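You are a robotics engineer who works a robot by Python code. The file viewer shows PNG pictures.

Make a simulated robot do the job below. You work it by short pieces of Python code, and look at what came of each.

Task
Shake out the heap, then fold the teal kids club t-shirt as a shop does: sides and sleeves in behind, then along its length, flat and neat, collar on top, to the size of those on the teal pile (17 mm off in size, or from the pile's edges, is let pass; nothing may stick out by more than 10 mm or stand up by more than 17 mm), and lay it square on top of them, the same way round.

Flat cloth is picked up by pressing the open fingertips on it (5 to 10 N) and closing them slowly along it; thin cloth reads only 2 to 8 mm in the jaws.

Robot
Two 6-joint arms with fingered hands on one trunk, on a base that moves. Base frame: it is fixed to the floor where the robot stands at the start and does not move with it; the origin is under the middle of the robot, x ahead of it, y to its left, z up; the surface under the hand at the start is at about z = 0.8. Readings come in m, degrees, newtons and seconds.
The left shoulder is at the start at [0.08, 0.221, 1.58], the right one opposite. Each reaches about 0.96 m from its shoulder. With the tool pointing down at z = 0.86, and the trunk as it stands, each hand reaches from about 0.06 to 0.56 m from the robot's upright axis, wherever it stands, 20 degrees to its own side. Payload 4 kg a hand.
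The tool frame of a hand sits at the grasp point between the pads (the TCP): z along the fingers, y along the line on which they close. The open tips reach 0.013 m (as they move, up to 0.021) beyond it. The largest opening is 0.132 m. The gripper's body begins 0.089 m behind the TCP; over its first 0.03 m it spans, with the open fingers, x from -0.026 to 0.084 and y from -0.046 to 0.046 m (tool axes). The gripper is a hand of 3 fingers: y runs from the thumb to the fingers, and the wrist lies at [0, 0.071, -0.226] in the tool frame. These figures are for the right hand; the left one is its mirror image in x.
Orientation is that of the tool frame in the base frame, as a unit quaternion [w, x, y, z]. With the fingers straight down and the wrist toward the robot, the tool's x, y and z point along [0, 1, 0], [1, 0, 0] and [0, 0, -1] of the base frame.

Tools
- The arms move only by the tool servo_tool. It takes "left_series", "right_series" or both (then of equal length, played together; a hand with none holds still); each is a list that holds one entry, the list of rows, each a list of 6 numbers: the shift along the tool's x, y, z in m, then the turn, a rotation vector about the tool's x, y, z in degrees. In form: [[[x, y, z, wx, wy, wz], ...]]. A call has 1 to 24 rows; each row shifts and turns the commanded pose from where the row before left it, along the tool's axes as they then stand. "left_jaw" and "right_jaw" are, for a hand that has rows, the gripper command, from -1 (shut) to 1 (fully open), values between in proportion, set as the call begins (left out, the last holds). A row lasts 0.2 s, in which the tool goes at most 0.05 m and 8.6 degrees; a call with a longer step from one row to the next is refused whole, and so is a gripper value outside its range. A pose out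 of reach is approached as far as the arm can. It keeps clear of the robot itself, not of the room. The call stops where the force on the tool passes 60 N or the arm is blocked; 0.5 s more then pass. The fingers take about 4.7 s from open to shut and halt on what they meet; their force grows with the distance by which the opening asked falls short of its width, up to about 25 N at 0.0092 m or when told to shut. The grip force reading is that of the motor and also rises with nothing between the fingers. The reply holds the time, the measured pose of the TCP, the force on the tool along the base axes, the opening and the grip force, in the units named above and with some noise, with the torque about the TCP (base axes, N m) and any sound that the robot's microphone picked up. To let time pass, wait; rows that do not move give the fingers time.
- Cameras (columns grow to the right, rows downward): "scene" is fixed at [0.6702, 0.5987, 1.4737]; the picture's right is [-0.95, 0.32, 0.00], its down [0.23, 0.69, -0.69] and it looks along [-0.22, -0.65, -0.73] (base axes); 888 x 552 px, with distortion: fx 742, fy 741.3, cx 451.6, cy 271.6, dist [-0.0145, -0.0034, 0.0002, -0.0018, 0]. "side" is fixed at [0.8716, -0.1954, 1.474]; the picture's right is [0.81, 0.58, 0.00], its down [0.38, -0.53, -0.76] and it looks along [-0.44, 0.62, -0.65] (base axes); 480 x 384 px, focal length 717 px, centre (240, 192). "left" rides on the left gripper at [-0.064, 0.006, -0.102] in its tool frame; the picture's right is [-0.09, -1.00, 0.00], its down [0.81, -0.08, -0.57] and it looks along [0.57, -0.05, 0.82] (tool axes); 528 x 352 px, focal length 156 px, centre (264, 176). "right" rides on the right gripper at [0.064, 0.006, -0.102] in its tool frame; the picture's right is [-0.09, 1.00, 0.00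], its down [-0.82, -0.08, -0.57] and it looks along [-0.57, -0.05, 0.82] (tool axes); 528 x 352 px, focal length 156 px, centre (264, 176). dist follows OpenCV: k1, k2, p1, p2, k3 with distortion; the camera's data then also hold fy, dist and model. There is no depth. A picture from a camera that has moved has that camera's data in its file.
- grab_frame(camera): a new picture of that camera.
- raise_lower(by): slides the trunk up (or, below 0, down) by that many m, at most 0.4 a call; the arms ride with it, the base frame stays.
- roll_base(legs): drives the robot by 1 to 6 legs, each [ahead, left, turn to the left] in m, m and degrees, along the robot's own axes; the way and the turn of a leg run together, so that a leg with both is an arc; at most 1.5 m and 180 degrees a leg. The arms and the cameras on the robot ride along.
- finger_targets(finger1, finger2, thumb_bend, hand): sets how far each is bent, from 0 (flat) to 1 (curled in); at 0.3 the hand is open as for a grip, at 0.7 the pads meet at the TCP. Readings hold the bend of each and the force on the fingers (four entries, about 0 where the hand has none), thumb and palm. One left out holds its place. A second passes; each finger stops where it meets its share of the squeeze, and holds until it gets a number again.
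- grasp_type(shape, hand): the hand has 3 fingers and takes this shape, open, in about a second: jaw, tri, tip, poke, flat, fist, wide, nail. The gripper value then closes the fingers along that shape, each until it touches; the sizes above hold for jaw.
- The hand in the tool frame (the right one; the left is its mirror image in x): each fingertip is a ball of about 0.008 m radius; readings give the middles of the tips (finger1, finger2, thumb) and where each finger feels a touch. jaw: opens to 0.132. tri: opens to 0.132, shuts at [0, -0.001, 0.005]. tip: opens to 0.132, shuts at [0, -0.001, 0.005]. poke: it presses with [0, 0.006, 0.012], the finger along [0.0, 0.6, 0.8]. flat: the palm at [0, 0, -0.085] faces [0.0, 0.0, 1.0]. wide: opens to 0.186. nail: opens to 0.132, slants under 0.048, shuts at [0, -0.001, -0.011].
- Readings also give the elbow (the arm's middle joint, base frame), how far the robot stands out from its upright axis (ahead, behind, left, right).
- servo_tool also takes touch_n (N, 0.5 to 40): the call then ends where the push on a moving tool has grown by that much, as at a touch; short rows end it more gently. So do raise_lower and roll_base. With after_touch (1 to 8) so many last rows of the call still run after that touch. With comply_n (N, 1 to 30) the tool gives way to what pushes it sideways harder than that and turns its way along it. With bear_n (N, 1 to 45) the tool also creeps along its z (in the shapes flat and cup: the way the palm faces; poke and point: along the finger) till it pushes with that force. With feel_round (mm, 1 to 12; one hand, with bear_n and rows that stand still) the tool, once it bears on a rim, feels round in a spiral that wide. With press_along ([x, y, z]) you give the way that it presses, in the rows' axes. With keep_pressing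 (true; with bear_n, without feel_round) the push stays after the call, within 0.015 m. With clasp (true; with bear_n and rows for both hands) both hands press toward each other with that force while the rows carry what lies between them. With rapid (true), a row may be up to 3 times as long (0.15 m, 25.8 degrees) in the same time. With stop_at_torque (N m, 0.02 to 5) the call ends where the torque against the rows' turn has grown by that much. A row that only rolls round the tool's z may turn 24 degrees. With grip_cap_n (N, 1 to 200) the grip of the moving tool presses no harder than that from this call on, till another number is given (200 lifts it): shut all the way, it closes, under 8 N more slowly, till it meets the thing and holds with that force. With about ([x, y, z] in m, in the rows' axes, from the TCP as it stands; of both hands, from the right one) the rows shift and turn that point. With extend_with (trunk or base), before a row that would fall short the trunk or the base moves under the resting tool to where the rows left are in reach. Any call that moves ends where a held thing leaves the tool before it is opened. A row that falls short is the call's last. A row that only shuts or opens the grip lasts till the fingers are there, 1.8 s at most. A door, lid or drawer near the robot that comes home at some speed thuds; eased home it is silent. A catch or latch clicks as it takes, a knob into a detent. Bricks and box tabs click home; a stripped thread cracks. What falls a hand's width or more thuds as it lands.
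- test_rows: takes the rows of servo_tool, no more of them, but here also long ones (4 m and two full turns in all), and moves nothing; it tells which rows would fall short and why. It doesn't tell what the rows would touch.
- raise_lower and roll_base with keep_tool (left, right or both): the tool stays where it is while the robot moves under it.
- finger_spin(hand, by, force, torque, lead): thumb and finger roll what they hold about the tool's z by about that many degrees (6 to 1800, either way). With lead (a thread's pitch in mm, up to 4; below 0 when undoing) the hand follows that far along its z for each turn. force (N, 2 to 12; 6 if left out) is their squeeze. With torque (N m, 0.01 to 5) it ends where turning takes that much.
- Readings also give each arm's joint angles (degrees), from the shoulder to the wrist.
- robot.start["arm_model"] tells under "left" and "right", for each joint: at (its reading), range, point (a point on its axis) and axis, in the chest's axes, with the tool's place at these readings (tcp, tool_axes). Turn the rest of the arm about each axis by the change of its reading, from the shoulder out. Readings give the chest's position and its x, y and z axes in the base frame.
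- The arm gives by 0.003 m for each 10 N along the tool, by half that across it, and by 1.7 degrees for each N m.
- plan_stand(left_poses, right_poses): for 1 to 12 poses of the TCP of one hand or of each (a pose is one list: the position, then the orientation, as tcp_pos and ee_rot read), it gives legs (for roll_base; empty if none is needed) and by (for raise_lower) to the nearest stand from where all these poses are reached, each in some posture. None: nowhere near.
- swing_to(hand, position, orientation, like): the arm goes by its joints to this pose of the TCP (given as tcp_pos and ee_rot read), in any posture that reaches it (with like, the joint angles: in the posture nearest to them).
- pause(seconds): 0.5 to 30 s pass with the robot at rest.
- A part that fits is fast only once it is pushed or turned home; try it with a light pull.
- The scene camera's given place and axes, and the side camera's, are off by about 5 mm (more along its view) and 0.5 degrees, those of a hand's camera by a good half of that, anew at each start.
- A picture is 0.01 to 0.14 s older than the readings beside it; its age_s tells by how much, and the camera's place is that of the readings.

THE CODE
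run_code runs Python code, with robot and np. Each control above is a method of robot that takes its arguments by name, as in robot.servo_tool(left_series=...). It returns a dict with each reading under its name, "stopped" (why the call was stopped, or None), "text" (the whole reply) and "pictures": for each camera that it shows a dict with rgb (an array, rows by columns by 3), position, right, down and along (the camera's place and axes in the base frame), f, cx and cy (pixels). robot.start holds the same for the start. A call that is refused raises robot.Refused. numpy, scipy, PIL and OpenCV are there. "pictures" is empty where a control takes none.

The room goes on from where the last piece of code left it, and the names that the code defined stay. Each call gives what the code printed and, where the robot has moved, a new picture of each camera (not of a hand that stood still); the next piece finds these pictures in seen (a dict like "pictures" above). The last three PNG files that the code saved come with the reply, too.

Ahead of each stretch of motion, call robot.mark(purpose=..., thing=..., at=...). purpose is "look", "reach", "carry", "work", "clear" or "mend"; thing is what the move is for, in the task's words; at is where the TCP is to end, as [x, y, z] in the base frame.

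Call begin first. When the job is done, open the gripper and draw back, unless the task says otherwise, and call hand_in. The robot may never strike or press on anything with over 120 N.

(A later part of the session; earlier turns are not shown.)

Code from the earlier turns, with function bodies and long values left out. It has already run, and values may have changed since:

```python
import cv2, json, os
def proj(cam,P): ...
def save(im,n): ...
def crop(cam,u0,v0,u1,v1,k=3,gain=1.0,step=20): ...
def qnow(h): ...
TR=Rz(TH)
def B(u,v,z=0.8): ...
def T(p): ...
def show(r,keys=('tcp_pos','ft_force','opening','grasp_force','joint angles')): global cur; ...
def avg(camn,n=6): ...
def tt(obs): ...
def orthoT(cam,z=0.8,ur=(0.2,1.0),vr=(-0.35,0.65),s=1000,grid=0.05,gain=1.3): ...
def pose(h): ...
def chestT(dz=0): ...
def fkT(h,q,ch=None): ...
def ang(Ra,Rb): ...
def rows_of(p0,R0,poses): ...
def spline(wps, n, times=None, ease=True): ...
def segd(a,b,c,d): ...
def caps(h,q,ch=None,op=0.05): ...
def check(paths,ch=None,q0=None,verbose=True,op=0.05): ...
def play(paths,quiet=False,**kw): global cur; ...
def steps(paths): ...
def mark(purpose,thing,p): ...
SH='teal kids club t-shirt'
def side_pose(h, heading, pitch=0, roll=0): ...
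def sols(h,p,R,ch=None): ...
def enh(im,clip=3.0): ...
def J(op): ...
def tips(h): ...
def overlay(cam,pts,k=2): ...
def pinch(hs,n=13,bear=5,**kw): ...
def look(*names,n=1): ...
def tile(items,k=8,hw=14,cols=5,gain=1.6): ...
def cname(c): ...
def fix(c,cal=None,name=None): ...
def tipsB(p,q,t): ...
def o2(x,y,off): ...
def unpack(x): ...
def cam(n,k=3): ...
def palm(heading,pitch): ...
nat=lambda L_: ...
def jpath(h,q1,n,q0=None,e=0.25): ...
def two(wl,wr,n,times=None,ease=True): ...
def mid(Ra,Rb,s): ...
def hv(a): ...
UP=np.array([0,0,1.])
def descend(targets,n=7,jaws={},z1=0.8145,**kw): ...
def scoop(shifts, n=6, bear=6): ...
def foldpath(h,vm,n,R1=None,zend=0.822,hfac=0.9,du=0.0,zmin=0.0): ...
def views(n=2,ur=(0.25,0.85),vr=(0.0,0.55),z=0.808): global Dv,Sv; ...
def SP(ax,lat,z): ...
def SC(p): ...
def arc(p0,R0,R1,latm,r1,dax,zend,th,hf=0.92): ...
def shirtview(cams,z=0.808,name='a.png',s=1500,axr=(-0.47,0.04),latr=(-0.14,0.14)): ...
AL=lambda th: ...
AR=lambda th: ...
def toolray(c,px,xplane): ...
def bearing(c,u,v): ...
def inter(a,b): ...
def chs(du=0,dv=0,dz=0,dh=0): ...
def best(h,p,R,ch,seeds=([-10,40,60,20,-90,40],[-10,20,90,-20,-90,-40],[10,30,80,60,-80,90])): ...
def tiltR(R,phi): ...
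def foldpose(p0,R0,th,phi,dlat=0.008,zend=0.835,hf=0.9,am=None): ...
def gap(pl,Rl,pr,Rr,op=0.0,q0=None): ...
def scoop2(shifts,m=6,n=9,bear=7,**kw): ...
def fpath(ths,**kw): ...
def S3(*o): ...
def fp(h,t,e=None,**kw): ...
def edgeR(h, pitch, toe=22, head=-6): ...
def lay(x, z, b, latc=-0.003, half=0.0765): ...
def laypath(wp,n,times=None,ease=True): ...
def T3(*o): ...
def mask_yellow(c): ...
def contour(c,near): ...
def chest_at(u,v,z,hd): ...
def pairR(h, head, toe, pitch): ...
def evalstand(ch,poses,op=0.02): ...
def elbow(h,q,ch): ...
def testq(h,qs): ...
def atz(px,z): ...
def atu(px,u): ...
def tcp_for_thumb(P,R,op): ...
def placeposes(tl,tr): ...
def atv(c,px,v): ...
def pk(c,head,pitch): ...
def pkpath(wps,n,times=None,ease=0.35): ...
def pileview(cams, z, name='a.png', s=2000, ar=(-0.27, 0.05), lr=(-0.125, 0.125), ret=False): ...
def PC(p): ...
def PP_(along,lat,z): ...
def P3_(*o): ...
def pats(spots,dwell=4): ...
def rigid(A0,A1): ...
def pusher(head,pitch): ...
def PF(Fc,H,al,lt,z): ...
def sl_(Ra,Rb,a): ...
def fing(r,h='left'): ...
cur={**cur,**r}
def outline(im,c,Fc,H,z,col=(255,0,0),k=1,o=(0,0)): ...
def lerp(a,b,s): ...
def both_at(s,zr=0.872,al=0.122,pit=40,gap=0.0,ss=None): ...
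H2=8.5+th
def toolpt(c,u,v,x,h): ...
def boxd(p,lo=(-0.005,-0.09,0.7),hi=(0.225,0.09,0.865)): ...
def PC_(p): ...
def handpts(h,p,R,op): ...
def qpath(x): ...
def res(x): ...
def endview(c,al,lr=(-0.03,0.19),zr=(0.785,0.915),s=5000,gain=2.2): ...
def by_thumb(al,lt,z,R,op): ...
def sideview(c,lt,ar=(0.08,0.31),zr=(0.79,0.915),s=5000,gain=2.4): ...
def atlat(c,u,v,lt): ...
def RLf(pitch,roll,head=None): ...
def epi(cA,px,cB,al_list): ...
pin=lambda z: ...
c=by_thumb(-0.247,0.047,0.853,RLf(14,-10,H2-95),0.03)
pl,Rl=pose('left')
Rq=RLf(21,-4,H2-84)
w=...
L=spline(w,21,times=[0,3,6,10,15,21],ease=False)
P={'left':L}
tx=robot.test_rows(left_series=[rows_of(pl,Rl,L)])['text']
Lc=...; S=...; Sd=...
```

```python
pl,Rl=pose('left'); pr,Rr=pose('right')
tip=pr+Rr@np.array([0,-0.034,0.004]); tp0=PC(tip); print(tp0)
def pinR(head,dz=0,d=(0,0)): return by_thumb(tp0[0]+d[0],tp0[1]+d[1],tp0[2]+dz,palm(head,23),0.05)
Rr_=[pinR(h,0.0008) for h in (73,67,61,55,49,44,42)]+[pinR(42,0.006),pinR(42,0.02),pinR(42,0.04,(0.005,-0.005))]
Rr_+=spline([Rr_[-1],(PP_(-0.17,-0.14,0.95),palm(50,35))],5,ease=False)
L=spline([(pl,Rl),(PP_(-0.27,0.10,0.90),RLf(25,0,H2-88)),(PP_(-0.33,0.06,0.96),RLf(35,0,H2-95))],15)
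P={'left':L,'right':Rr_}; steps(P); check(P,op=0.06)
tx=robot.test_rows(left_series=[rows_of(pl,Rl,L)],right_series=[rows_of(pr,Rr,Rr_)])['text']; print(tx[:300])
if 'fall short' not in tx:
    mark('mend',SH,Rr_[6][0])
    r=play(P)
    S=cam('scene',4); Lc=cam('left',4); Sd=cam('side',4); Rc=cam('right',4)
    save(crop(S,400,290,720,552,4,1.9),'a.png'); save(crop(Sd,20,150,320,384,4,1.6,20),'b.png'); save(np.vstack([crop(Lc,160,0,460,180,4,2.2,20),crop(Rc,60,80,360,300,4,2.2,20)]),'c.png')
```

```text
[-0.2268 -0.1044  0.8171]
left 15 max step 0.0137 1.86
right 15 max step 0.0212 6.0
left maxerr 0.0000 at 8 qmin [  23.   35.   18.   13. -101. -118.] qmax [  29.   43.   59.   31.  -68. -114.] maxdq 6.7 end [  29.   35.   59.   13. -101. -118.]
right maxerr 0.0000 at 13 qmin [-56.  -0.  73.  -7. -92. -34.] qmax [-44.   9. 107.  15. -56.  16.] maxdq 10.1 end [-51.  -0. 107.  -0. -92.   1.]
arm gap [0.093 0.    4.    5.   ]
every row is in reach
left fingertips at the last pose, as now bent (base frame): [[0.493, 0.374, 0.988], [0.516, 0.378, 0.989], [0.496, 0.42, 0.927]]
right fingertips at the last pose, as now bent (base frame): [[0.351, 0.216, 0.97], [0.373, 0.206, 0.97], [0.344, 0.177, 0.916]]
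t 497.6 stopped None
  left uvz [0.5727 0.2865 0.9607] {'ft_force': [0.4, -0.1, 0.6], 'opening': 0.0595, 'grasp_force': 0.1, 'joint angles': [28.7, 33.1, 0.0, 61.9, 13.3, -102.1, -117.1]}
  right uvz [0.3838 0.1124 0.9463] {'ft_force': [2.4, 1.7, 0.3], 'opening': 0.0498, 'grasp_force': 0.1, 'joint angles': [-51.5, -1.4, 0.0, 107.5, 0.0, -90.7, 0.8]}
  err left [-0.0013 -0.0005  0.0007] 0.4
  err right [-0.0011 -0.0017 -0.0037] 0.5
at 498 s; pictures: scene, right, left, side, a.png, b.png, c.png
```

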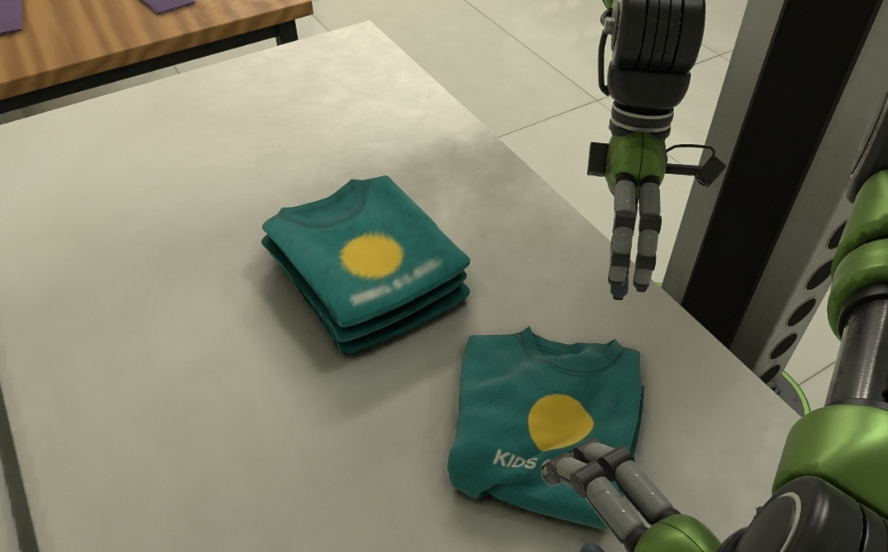

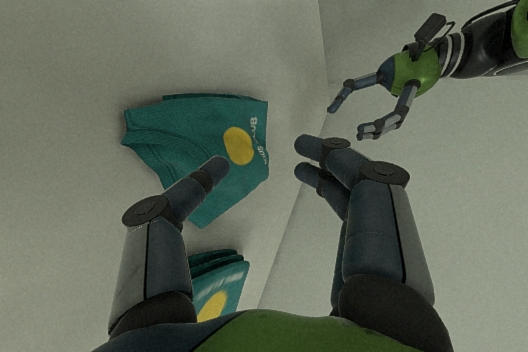

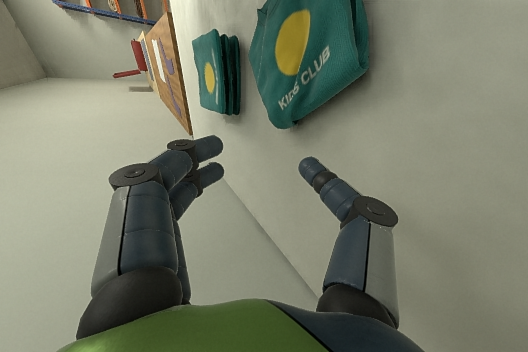

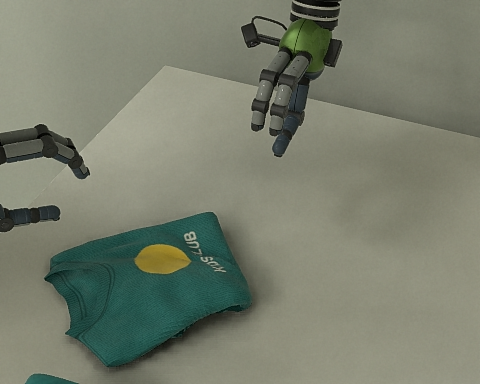

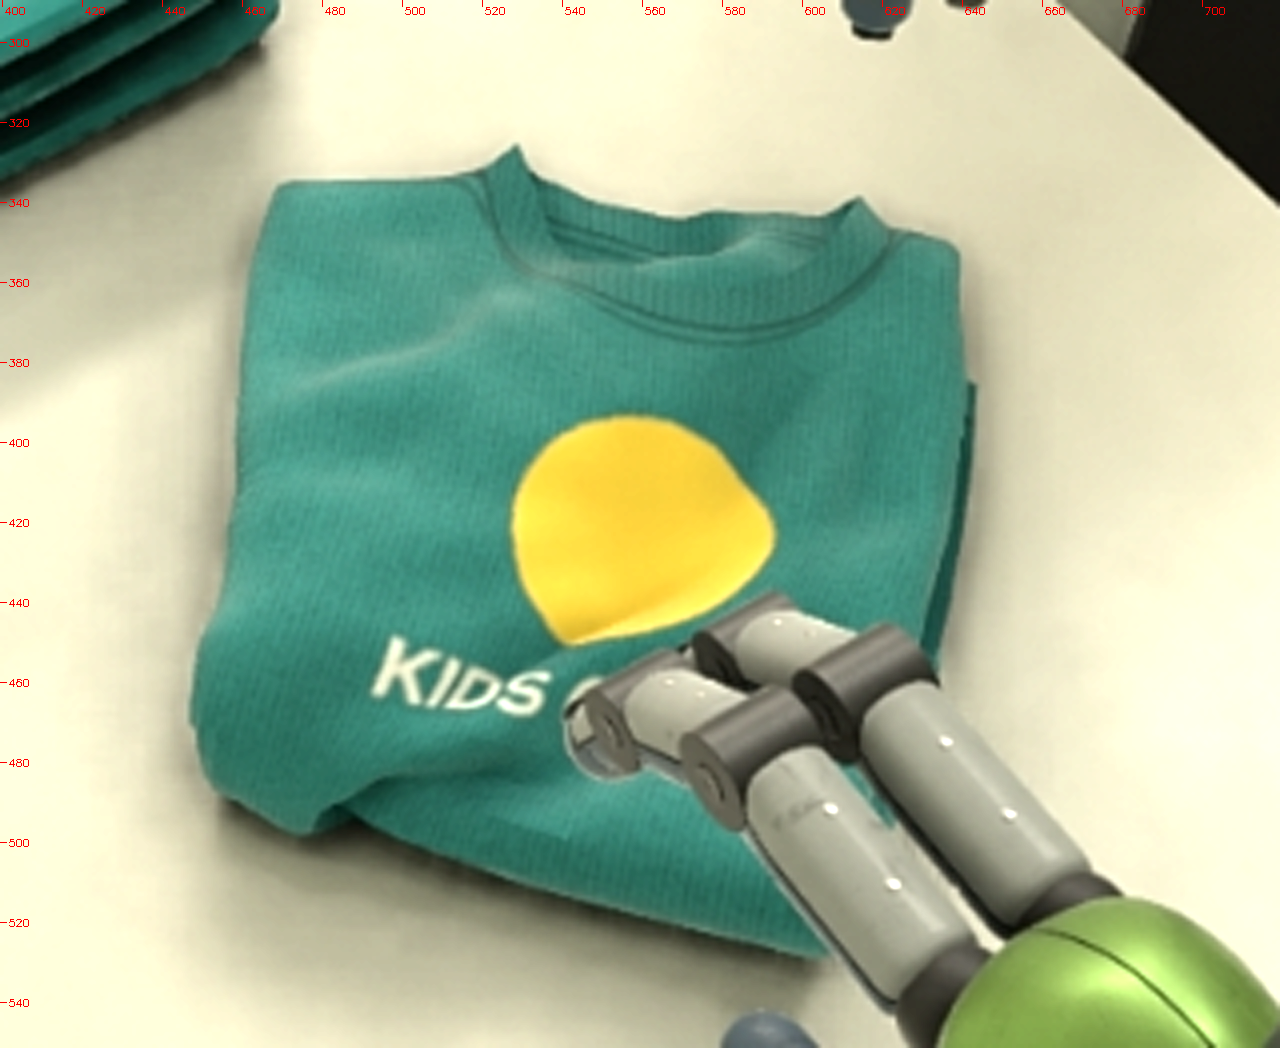

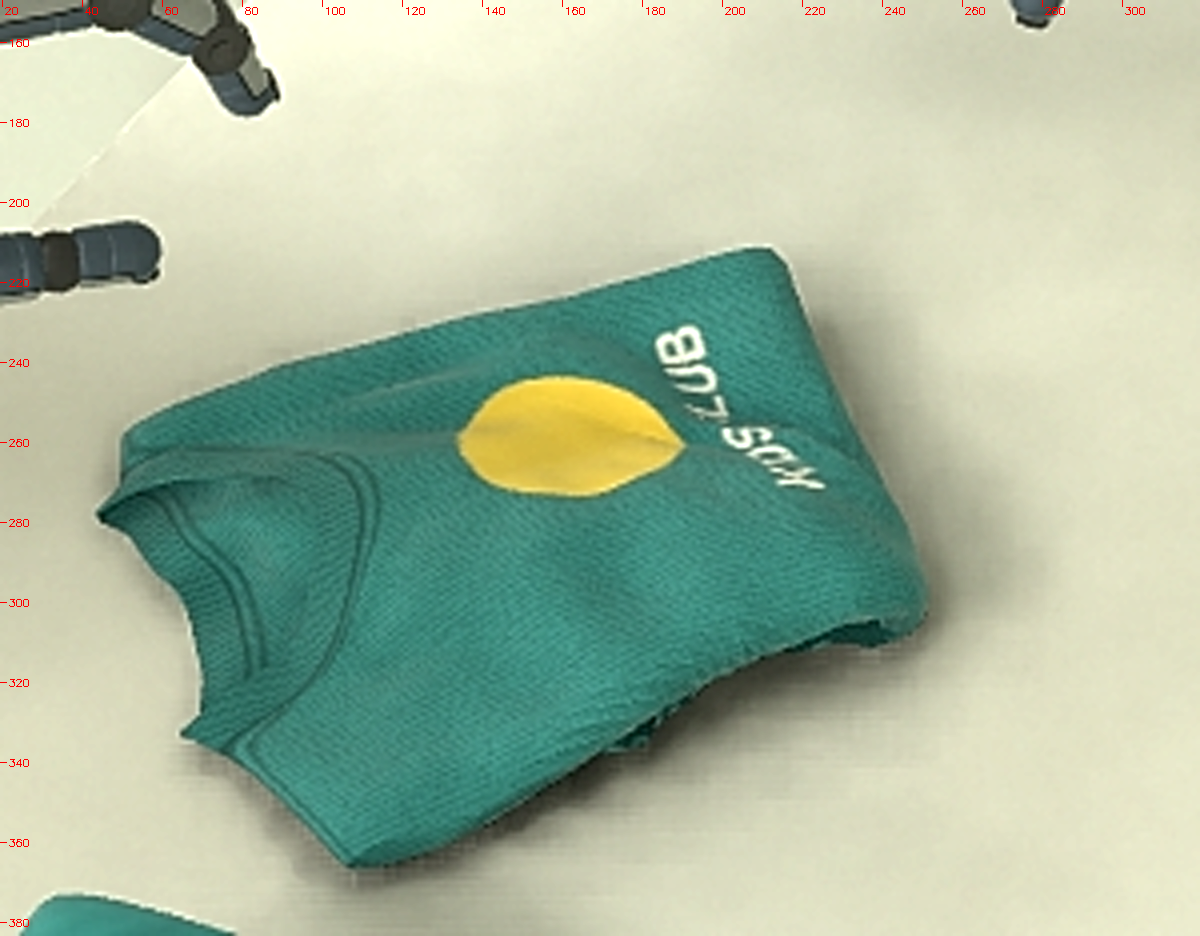

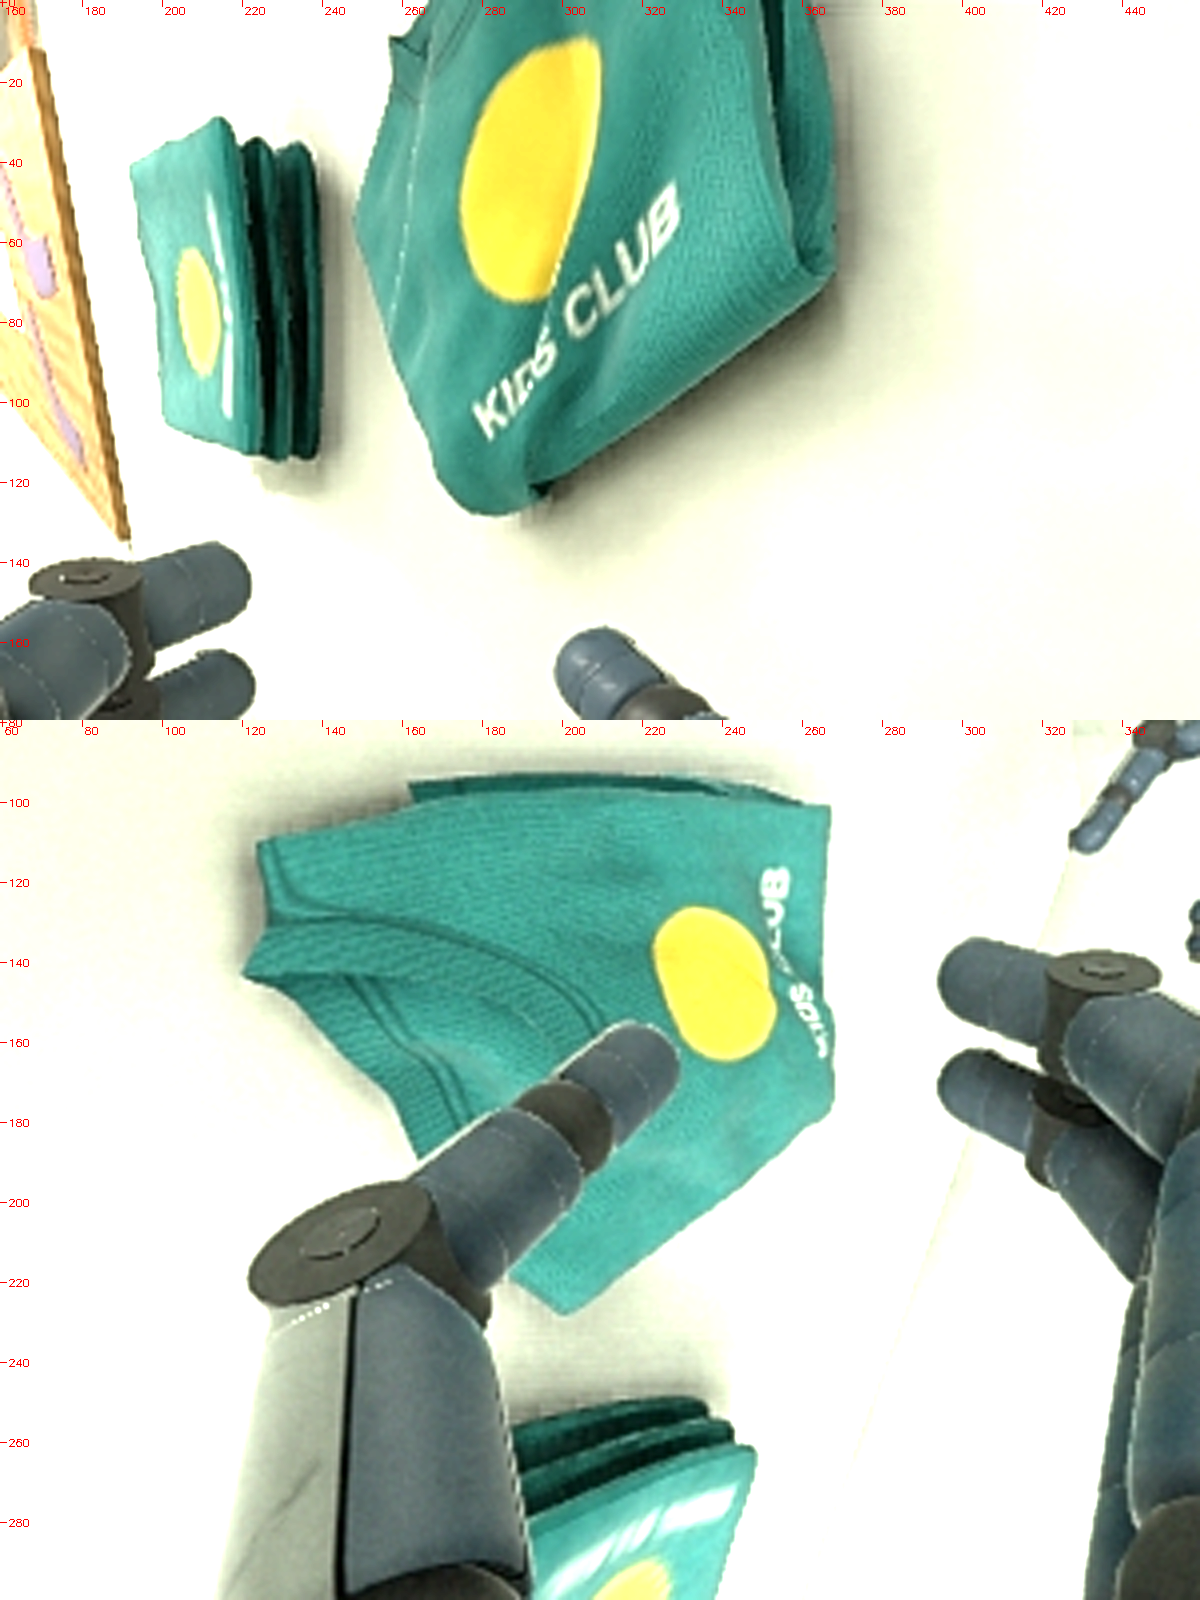

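```python
S=cam('scene',6);Sd=cam('side',6);Lc=cam('left',4);Rc=cam('right',4)
save(cv2.resize(S['rgb'],None,fx=1.5,fy=1.5,interpolation=cv2.INTER_CUBIC),'a.png')
save(crop(S,420,290,680,552,4,1.3),'b.png')
save(crop(Sd,10,170,290,384,4,1.3),'c.png')
```

```text
at 498 s; pictures: a.png, b.png, c.png
```

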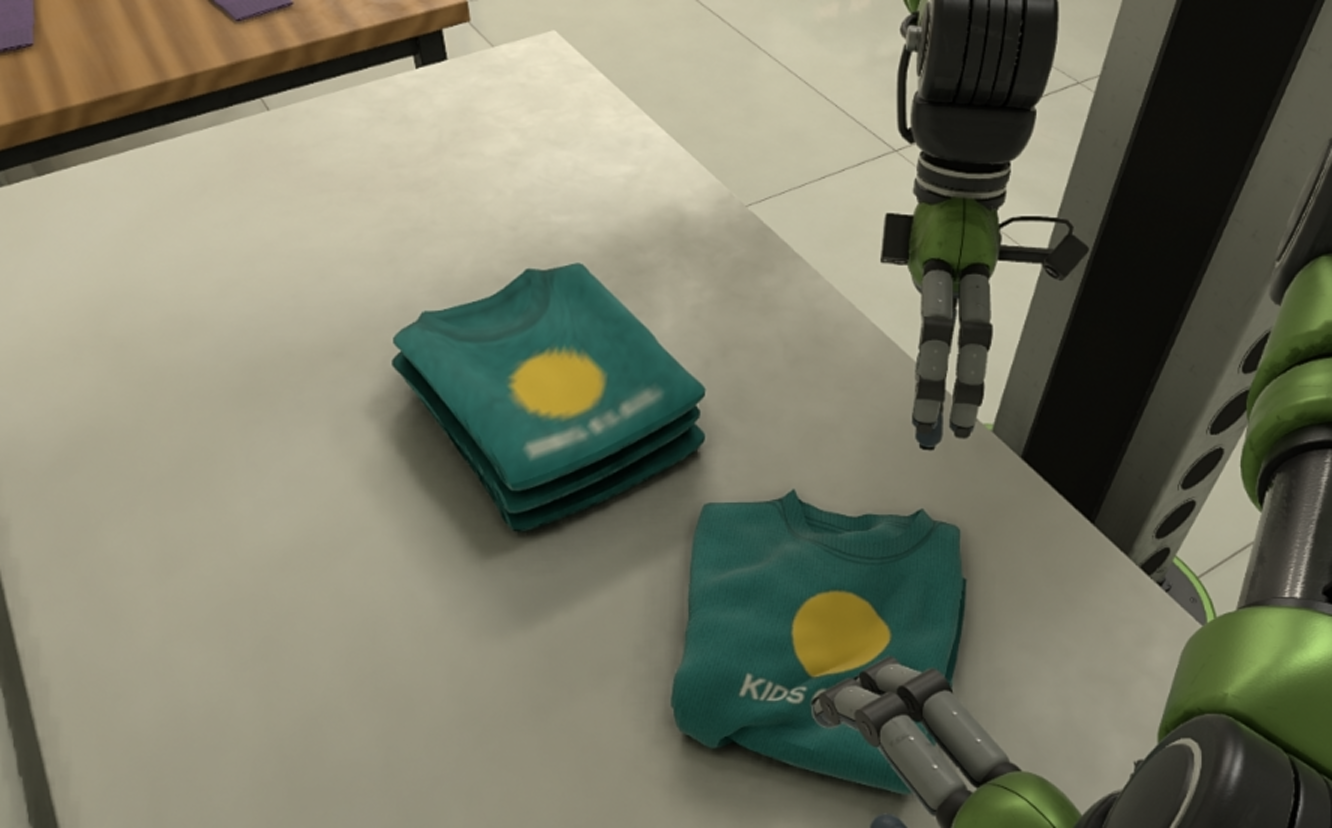

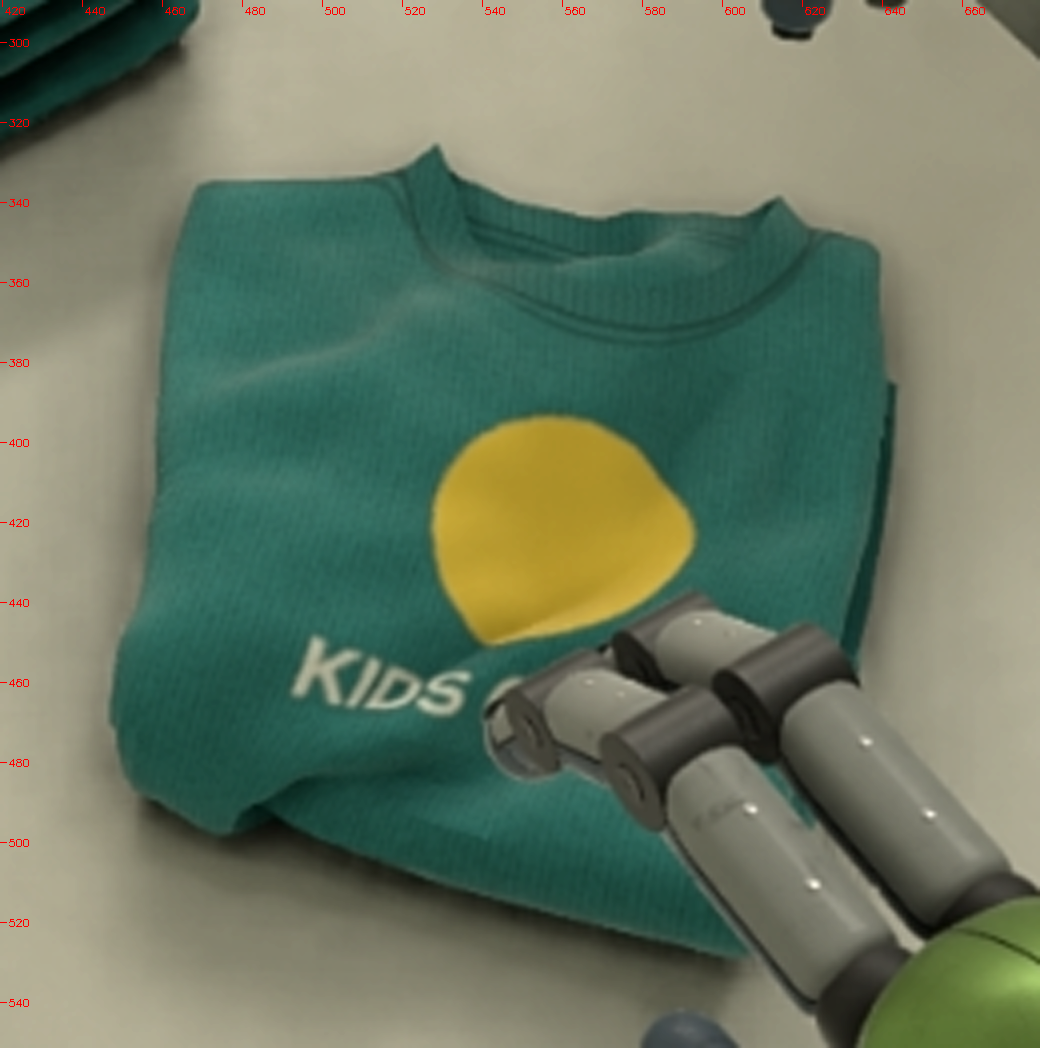

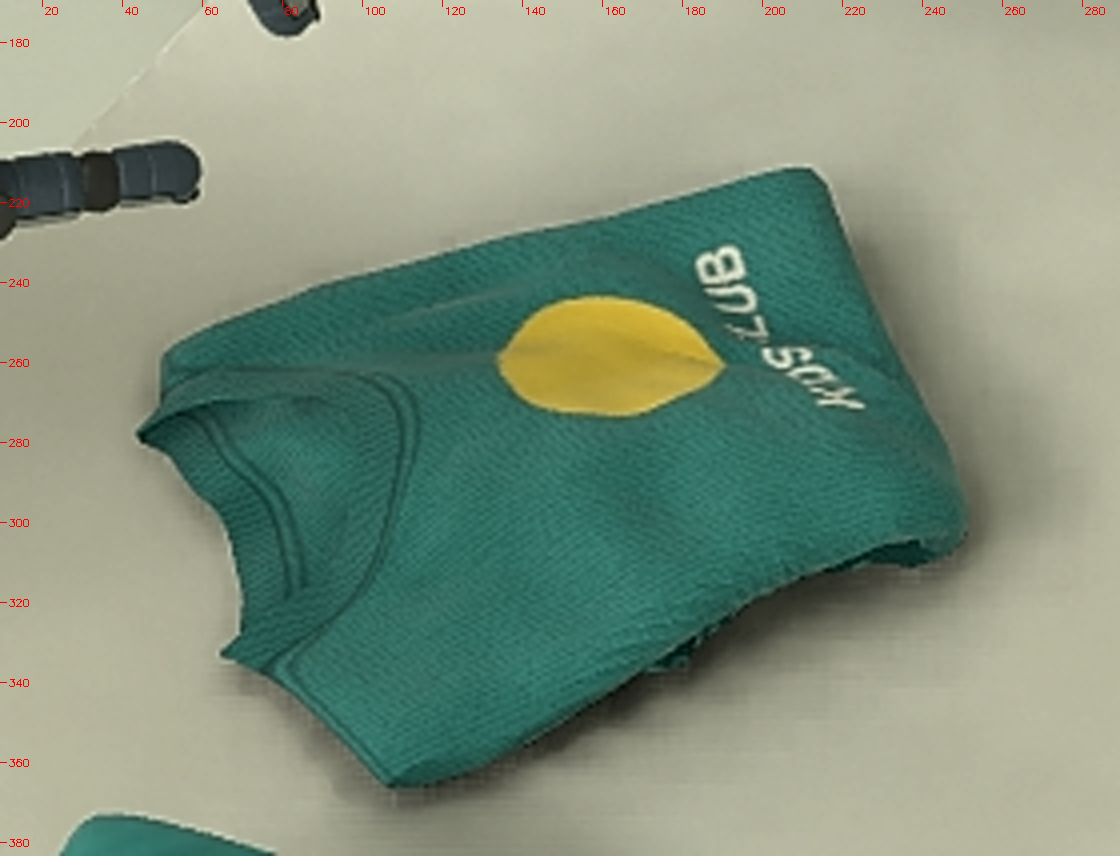

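```python
pts={'far sh':((470,336),(108,366)),'far neck':((529,326),(65,333)),'near neck':((614,339),(44,278)),'near sh':((638,351),(51,259)),
'sun apex':((542,450),(190,261)),'sun left':((593,423),(134,259)),'K':((494,463),(225,271)),'near fold':((607,529),(213,212))}
for k,(a,b) in pts.items():
    try: print(k,T3((S,*a),(Sd,*b)))
    except Exception as e: print(k,e)
save(crop(Lc,0,0,528,352,2,1.3),'a.png'); save(crop(Rc,0,0,528,352,2,1.3),'b.png')
```

```text
far sh (array([0.4906, 0.0048, 0.8095]), [1.8, 1.9])
far neck (array([0.4212, 0.0252, 0.8067]), [0.6, 0.6])
near neck (array([0.3463, 0.0891, 0.8031]), [0.4, 0.4])
near sh (array([0.3365, 0.1182, 0.8061]), [0.8, 0.7])
sun apex (array([0.5103, 0.1723, 0.8246]), [0.4, 0.4])
sun left (array([0.4344, 0.164 , 0.8022]), [1.4, 1.2])
K (array([0.5621, 0.1649, 0.8362]), [0.1, 0.1])
near fold (array([0.5012, 0.2674, 0.822 ]), [4.3, 2.8])
at 498 s; pictures: a.png, b.png
```

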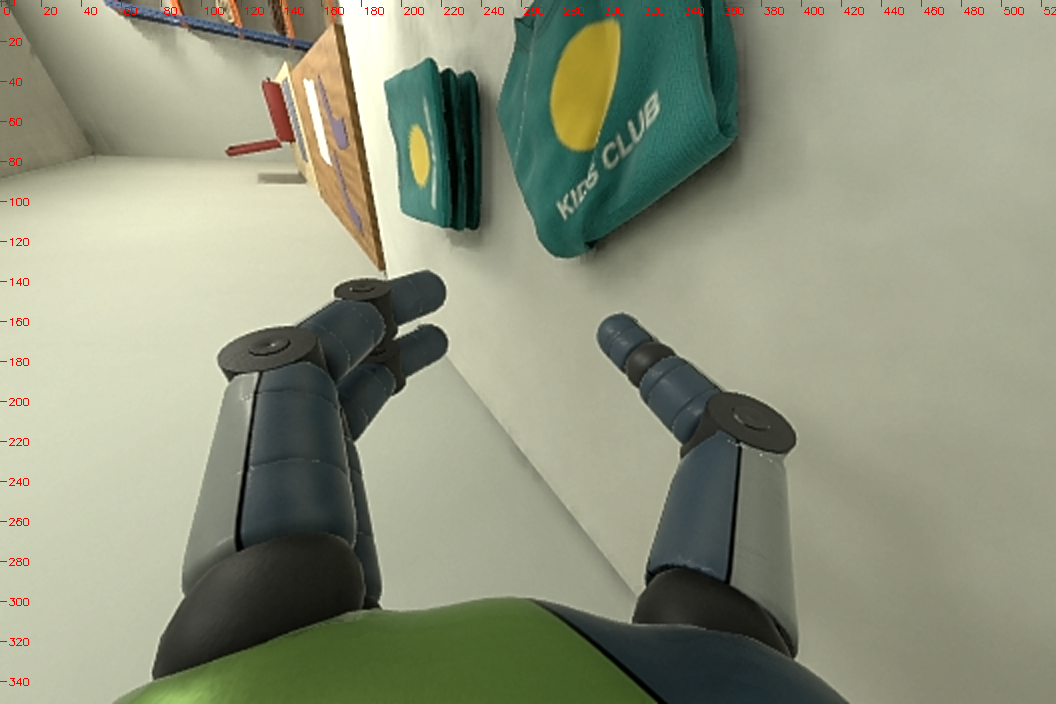

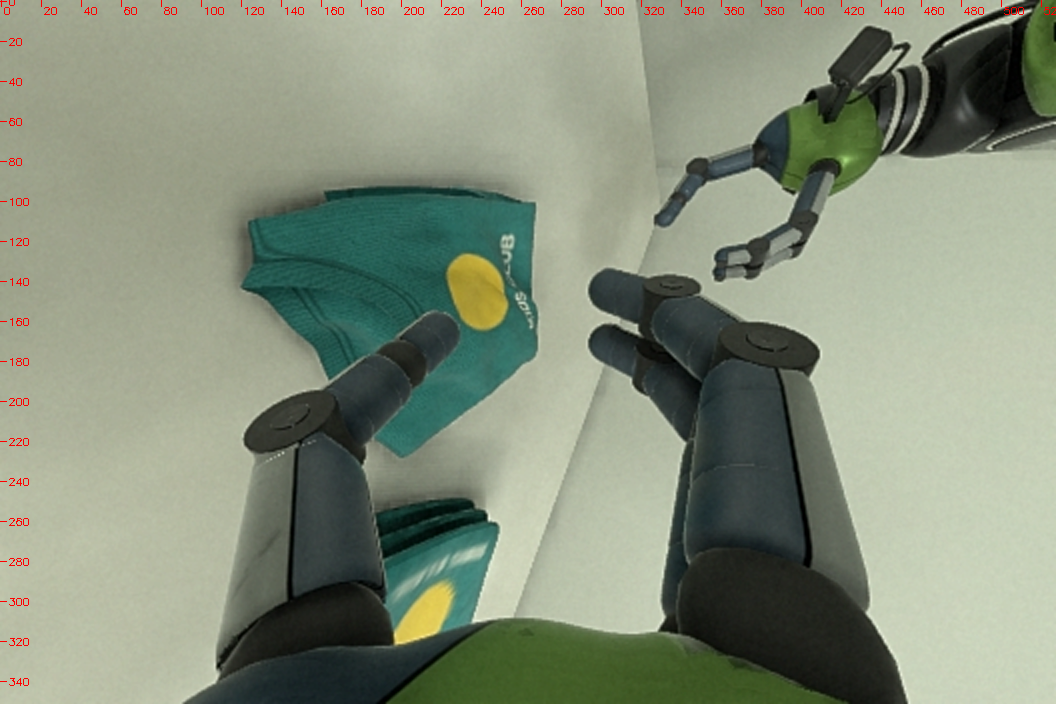

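```python
a=orthoT(S,0.815,(0.28,0.68),(-0.06,0.34),s=2000,grid=0.05); b=orthoT(Sd,0.815,(0.28,0.68),(-0.06,0.34),s=2000,grid=0.05)
save(np.hstack([a,b]),'a.png')
save(crop(Lc,230,0,390,150,6,1.5,10),'b.png')
save(crop(Rc,110,80,290,240,6,1.5,10),'c.png')
```

```text
at 498 s; pictures: a.png, b.png, c.png
```

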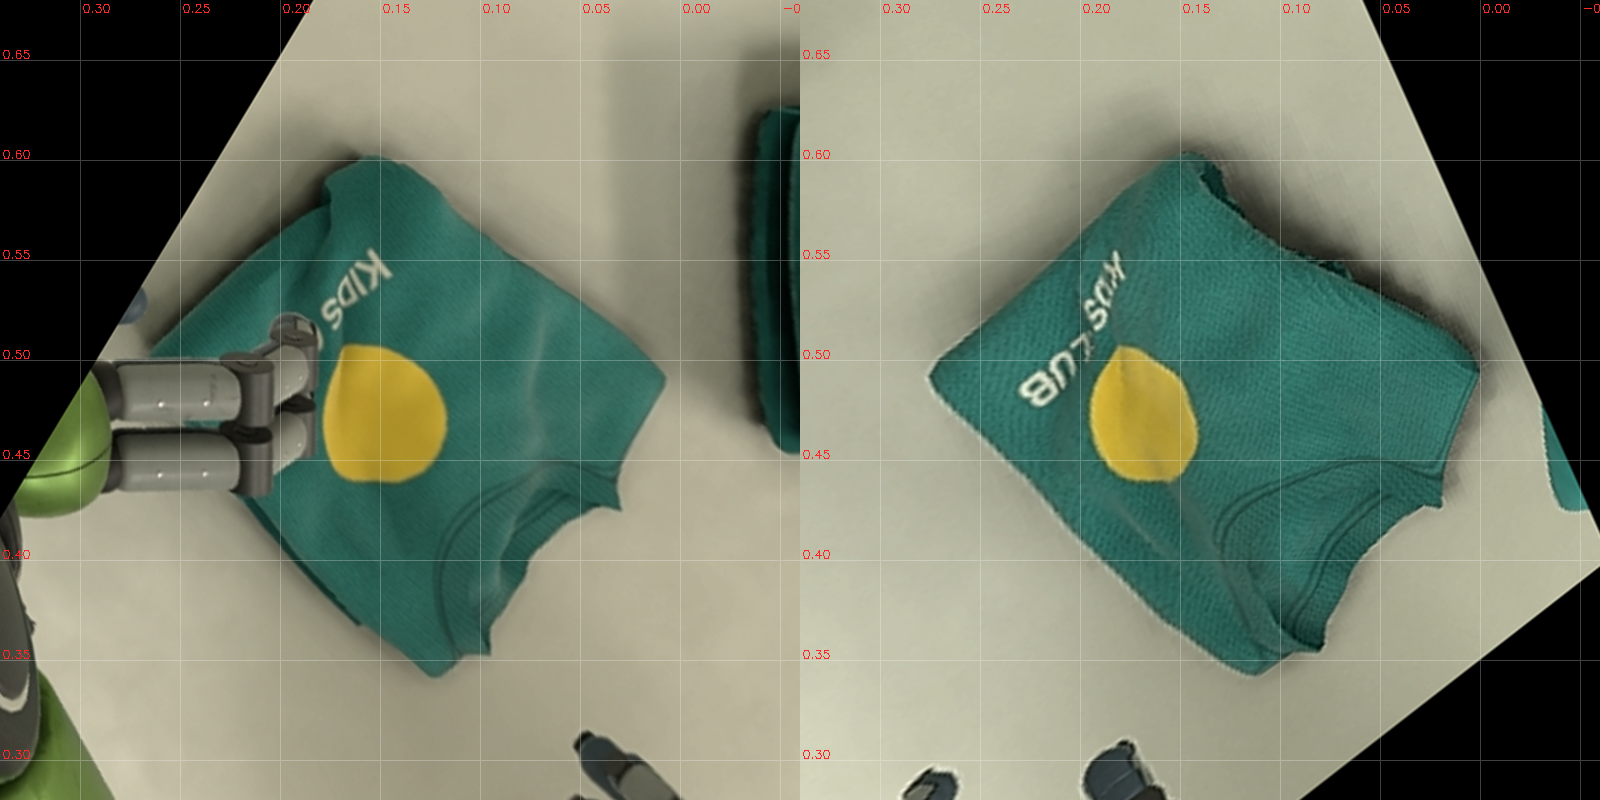

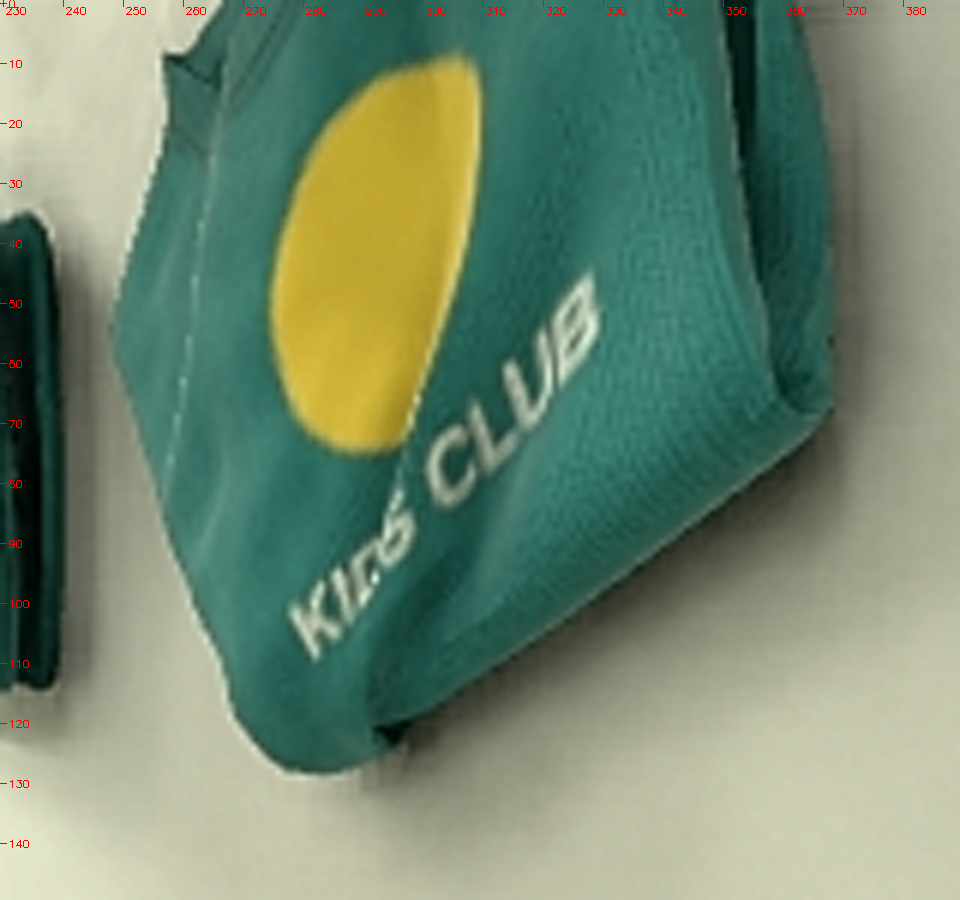

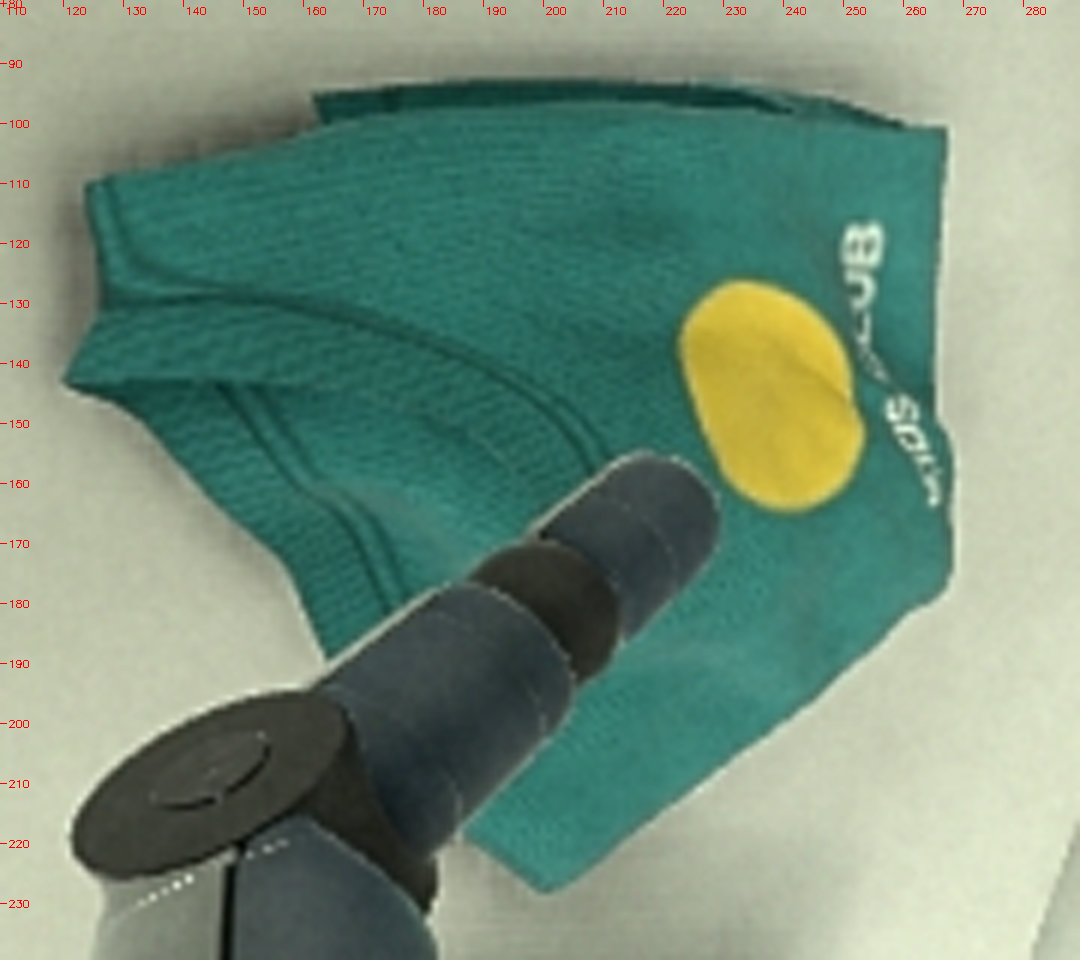

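```python
print(cur['left_fingertips'],cur['right_fingertips'])
print(cur['left_joint angles'],cur['right_joint angles'])
print(chestT())
```

```text
[[-0.0122, 0.0376, 0.0061], [0.0124, 0.0381, 0.0043], [-0.0002, -0.038, 0.004]] [[0.0115, 0.0334, 0.0044], [-0.0129, 0.0331, 0.0055], [-0.0002, -0.0349, 0.0038]]
[28.7, 33.1, 0.0, 61.9, 13.3, -102.1, -117.1] [-51.5, -1.4, 0.0, 107.5, 0.0, -90.7, 0.8]
(array([-0.01772501, -0.06399964,  1.451     ]), array([[ 0.9999925 ,  0.00800397,  0.00209747],
       [-0.00800397,  0.9999925 ,  0.00118348],
       [-0.002     , -0.0012    ,  1.        ]]))
at 498 s; pictures: none, as the robot has not moved
```

```python
def clothmask(c):
    im=c['rgb'].astype(float); r,g,b=im[...,0],im[...,1],im[...,2]
    teal=(g>r*1.35+4)&(b>r*1.15)&(g>b*0.98)
    yel=(r>b*1.9)&(g>b*1.6)&(r>g)
    m=(teal|yel).astype(np.uint8)
    m=cv2.morphologyEx(m,cv2.MORPH_CLOSE,np.ones((3,3),np.uint8))
    from scipy.ndimage import binary_fill_holes
    return binary_fill_holes(m)
def hull(cams,Fc,H,ar=(-0.03,0.26),lr=(-0.12,0.14),d=0.002,extra={}):
    A=np.arange(*ar,d); L=np.arange(*lr,d); Zs=np.arange(0.802,0.86,0.001)
    AA,LL,ZZ=np.meshgrid(A,L,Zs,indexing='ij')
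    P=Fc+AA[...,None]*hv(H-90)+LL[...,None]*hv(H)+ZZ[...,None]*UP
    Pb=P@TR.T; ok=np.ones(AA.shape,bool)
    for c in cams:
        m=clothmask(c).copy()
        for poly in extra.get(c['name'],[]): 
            mm=m.astype(np.uint8); cv2.fillPoly(mm,[np.array(poly,np.int32)],1); m=mm>0
        uv=proj(c,Pb); x=np.round(uv[...,0]).astype(int); y=np.round(uv[...,1]).astype(int)
        ins=(x>=0)&(y>=0)&(x<m.shape[1])&(y<m.shape[0])
        ok&=~ins|m[np.clip(y,0,m.shape[0]-1),np.clip(x,0,m.shape[1]-1)]
    return A,L,Zs,ok
Fp=np.array([0.548,0.213,0.]); Hp=-44
A,L,Zs,ok=hull([S,Sd,Lc,Rc],Fp,Hp,extra={'scene':[[(535,470),(595,435),(640,450),(625,500),(612,532),(590,520)]],'right':[[(160,195),(215,152),(232,165),(190,222)]]})
import matplotlib; matplotlib.use('Agg'); import matplotlib.pyplot as plt
top=np.where(ok.any(2),Zs[ok.shape[2]-1-np.argmax(ok[...,::-1],2)],np.nan)
plt.figure(figsize=(9,9)); plt.pcolormesh(L,A,(top-0.7995)*1000,cmap='turbo'); plt.colorbar(); plt.gca().set_aspect(1); plt.grid(); plt.savefig('a.png',dpi=90); plt.close()
def PK(p,Fc=None,H=None):
    Fc=Fp if Fc is None else Fc; H=Hp if H is None else H
    d=np.array(p)-Fc; return np.array([d@hv(H-90),d@hv(H),p[2]]).round(4)
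for k,o in {'K top':((S,499,450),(Sd,218,273),(Lc,278,101)),'S':((S,532,463),(Sd,203,258),(Lc,295,87)),'B':((Sd,189,235),(Lc,327,50),(Rc,253,120)),'U':((Sd,191,243),(Lc,319,62),(Rc,253,128))}.items():
    P,e=T3(*o); print(k,PK(P),e)
```

```text
Traceback (most recent call last):
  File "code242", line 24, in <module>
    import matplotlib; matplotlib.use('Agg'); import matplotlib.pyplot as plt
    ^^^^^^^^^^^^^^^^^
ModuleNotFoundError: No module named 'matplotlib'
at 498 s; pictures: none, as the robot has not moved
```

```python
def hullimg(A,L,Zs,ok,k=6):
    top=np.where(ok.any(2),Zs[ok.shape[2]-1-np.argmax(ok[...,::-1],2)],0.7995)
    im=cv2.applyColorMap(np.clip((top-0.7995)/0.06*255,0,255).astype(np.uint8),cv2.COLORMAP_TURBO)[...,::-1]
    im=cv2.resize(im,None,fx=k,fy=k,interpolation=cv2.INTER_NEAREST).copy()
    for i in range(0,len(A),10):
        for j in range(0,len(L),10):
            if top[i,j]>0.8: cv2.putText(im,'%d'%((top[i,j]-0.7995)*1000),(j*k-8,i*k+4),0,.45,(255,255,255),1)
        cv2.putText(im,'%.2f'%A[i],(2,i*k+4),0,.4,(255,255,0),1)
    for j in range(0,len(L),10): cv2.putText(im,'%.2f'%L[j],(j*k-12,12),0,.4,(255,255,0),1)
    return im
save(hullimg(A,L,Zs,ok),'a.png')
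def PK(p,Fc=None,H=None):
    Fc=Fp if Fc is None else Fc; H=Hp if H is None else H
    d=np.array(p)-Fc; return np.array([d@hv(H-90),d@hv(H),p[2]]).round(4)
for k,o in {'K top':((S,499,450),(Sd,218,273),(Lc,278,101)),'S':((S,532,463),(Sd,203,258),(Lc,295,87)),'B':((Sd,189,235),(Lc,327,50),(Rc,253,120)),'U':((Sd,191,243),(Lc,319,62),(Rc,253,128))}.items():
    P,e=T3(*o); print(k,PK(P),e)
```

```text
K top [0.0367 0.0427 0.8384] [2.1, 2.8, 1.0]
S [0.0381 0.0082 0.8291] [1.0, 1.6, 1.1]
B [ 0.0409 -0.0443  0.8232] [0.2, 2.7, 1.4]
U [ 0.0413 -0.03    0.8214] [1.2, 1.9, 1.5]
at 498 s; pictures: a.png
```

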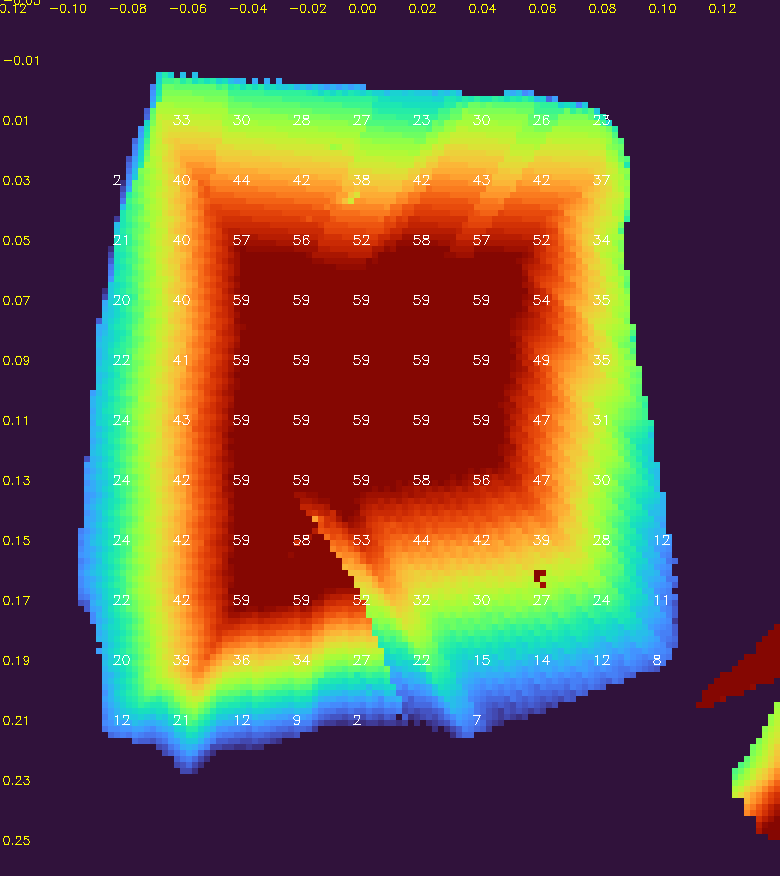

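```python
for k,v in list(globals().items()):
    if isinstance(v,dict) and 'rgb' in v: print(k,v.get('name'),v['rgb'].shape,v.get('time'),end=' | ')
import os; print([ (f,os.path.getsize(f)) for f in os.listdir('.')][:50])
```

```text
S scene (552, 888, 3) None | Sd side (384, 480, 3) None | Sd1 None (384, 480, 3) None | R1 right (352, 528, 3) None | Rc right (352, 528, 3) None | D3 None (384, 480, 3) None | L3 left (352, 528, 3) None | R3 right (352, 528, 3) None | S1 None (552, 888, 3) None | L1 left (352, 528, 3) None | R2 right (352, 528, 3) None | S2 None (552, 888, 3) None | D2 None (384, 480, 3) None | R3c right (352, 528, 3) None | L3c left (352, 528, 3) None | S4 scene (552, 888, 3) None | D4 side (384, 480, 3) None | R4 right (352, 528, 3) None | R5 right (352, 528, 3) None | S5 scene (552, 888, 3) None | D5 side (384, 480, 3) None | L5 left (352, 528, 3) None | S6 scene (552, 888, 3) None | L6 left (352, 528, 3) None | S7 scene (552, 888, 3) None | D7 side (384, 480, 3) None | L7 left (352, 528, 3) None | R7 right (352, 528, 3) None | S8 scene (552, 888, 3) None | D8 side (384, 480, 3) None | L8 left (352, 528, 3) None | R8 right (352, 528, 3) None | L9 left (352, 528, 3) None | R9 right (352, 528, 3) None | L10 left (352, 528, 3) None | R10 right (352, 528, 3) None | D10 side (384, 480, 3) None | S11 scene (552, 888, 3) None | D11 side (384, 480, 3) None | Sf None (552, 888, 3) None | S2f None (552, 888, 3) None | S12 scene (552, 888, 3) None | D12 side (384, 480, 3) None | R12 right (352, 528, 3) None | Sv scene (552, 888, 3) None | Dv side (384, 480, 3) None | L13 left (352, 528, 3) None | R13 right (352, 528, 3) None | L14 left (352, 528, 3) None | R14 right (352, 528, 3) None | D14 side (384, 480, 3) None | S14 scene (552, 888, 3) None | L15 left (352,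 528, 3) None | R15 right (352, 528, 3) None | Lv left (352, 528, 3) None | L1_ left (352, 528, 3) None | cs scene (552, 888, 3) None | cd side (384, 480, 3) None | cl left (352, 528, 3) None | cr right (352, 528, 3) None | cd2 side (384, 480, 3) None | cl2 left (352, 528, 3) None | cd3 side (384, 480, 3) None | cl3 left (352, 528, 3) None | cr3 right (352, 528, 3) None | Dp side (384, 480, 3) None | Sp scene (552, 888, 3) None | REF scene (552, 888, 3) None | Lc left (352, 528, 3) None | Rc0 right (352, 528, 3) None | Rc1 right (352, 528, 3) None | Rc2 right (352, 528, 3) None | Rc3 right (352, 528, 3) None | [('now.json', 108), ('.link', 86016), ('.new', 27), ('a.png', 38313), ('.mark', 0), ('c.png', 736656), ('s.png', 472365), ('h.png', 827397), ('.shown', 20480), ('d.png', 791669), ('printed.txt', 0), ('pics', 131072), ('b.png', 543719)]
at 498 s; pictures: none, as the robot has not moved
```

```python
def tile(names,k=0.6,cols=3):
    ims=[]
    for n in names:
        im=cv2.resize(globals()[n]['rgb'],(533,331)).copy(); im=np.clip(im*1.25,0,255).astype(np.uint8); cv2.putText(im,n,(5,20),0,.7,(255,0,0),2); ims.append(im)
    while len(ims)%cols: ims.append(np.zeros_like(ims[0]))
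    return np.vstack([np.hstack(ims[i:i+cols]) for i in range(0,len(ims),cols)])
save(tile(['S7','S8','S11','S12','Sv','S14','cs','Sp','REF']),'a.png')
save(tile(['D7','D8','D11','D12','Dv','D14','cd','cd2','Dp']),'b.png')
```

```text
at 498 s; pictures: a.png, b.png
```

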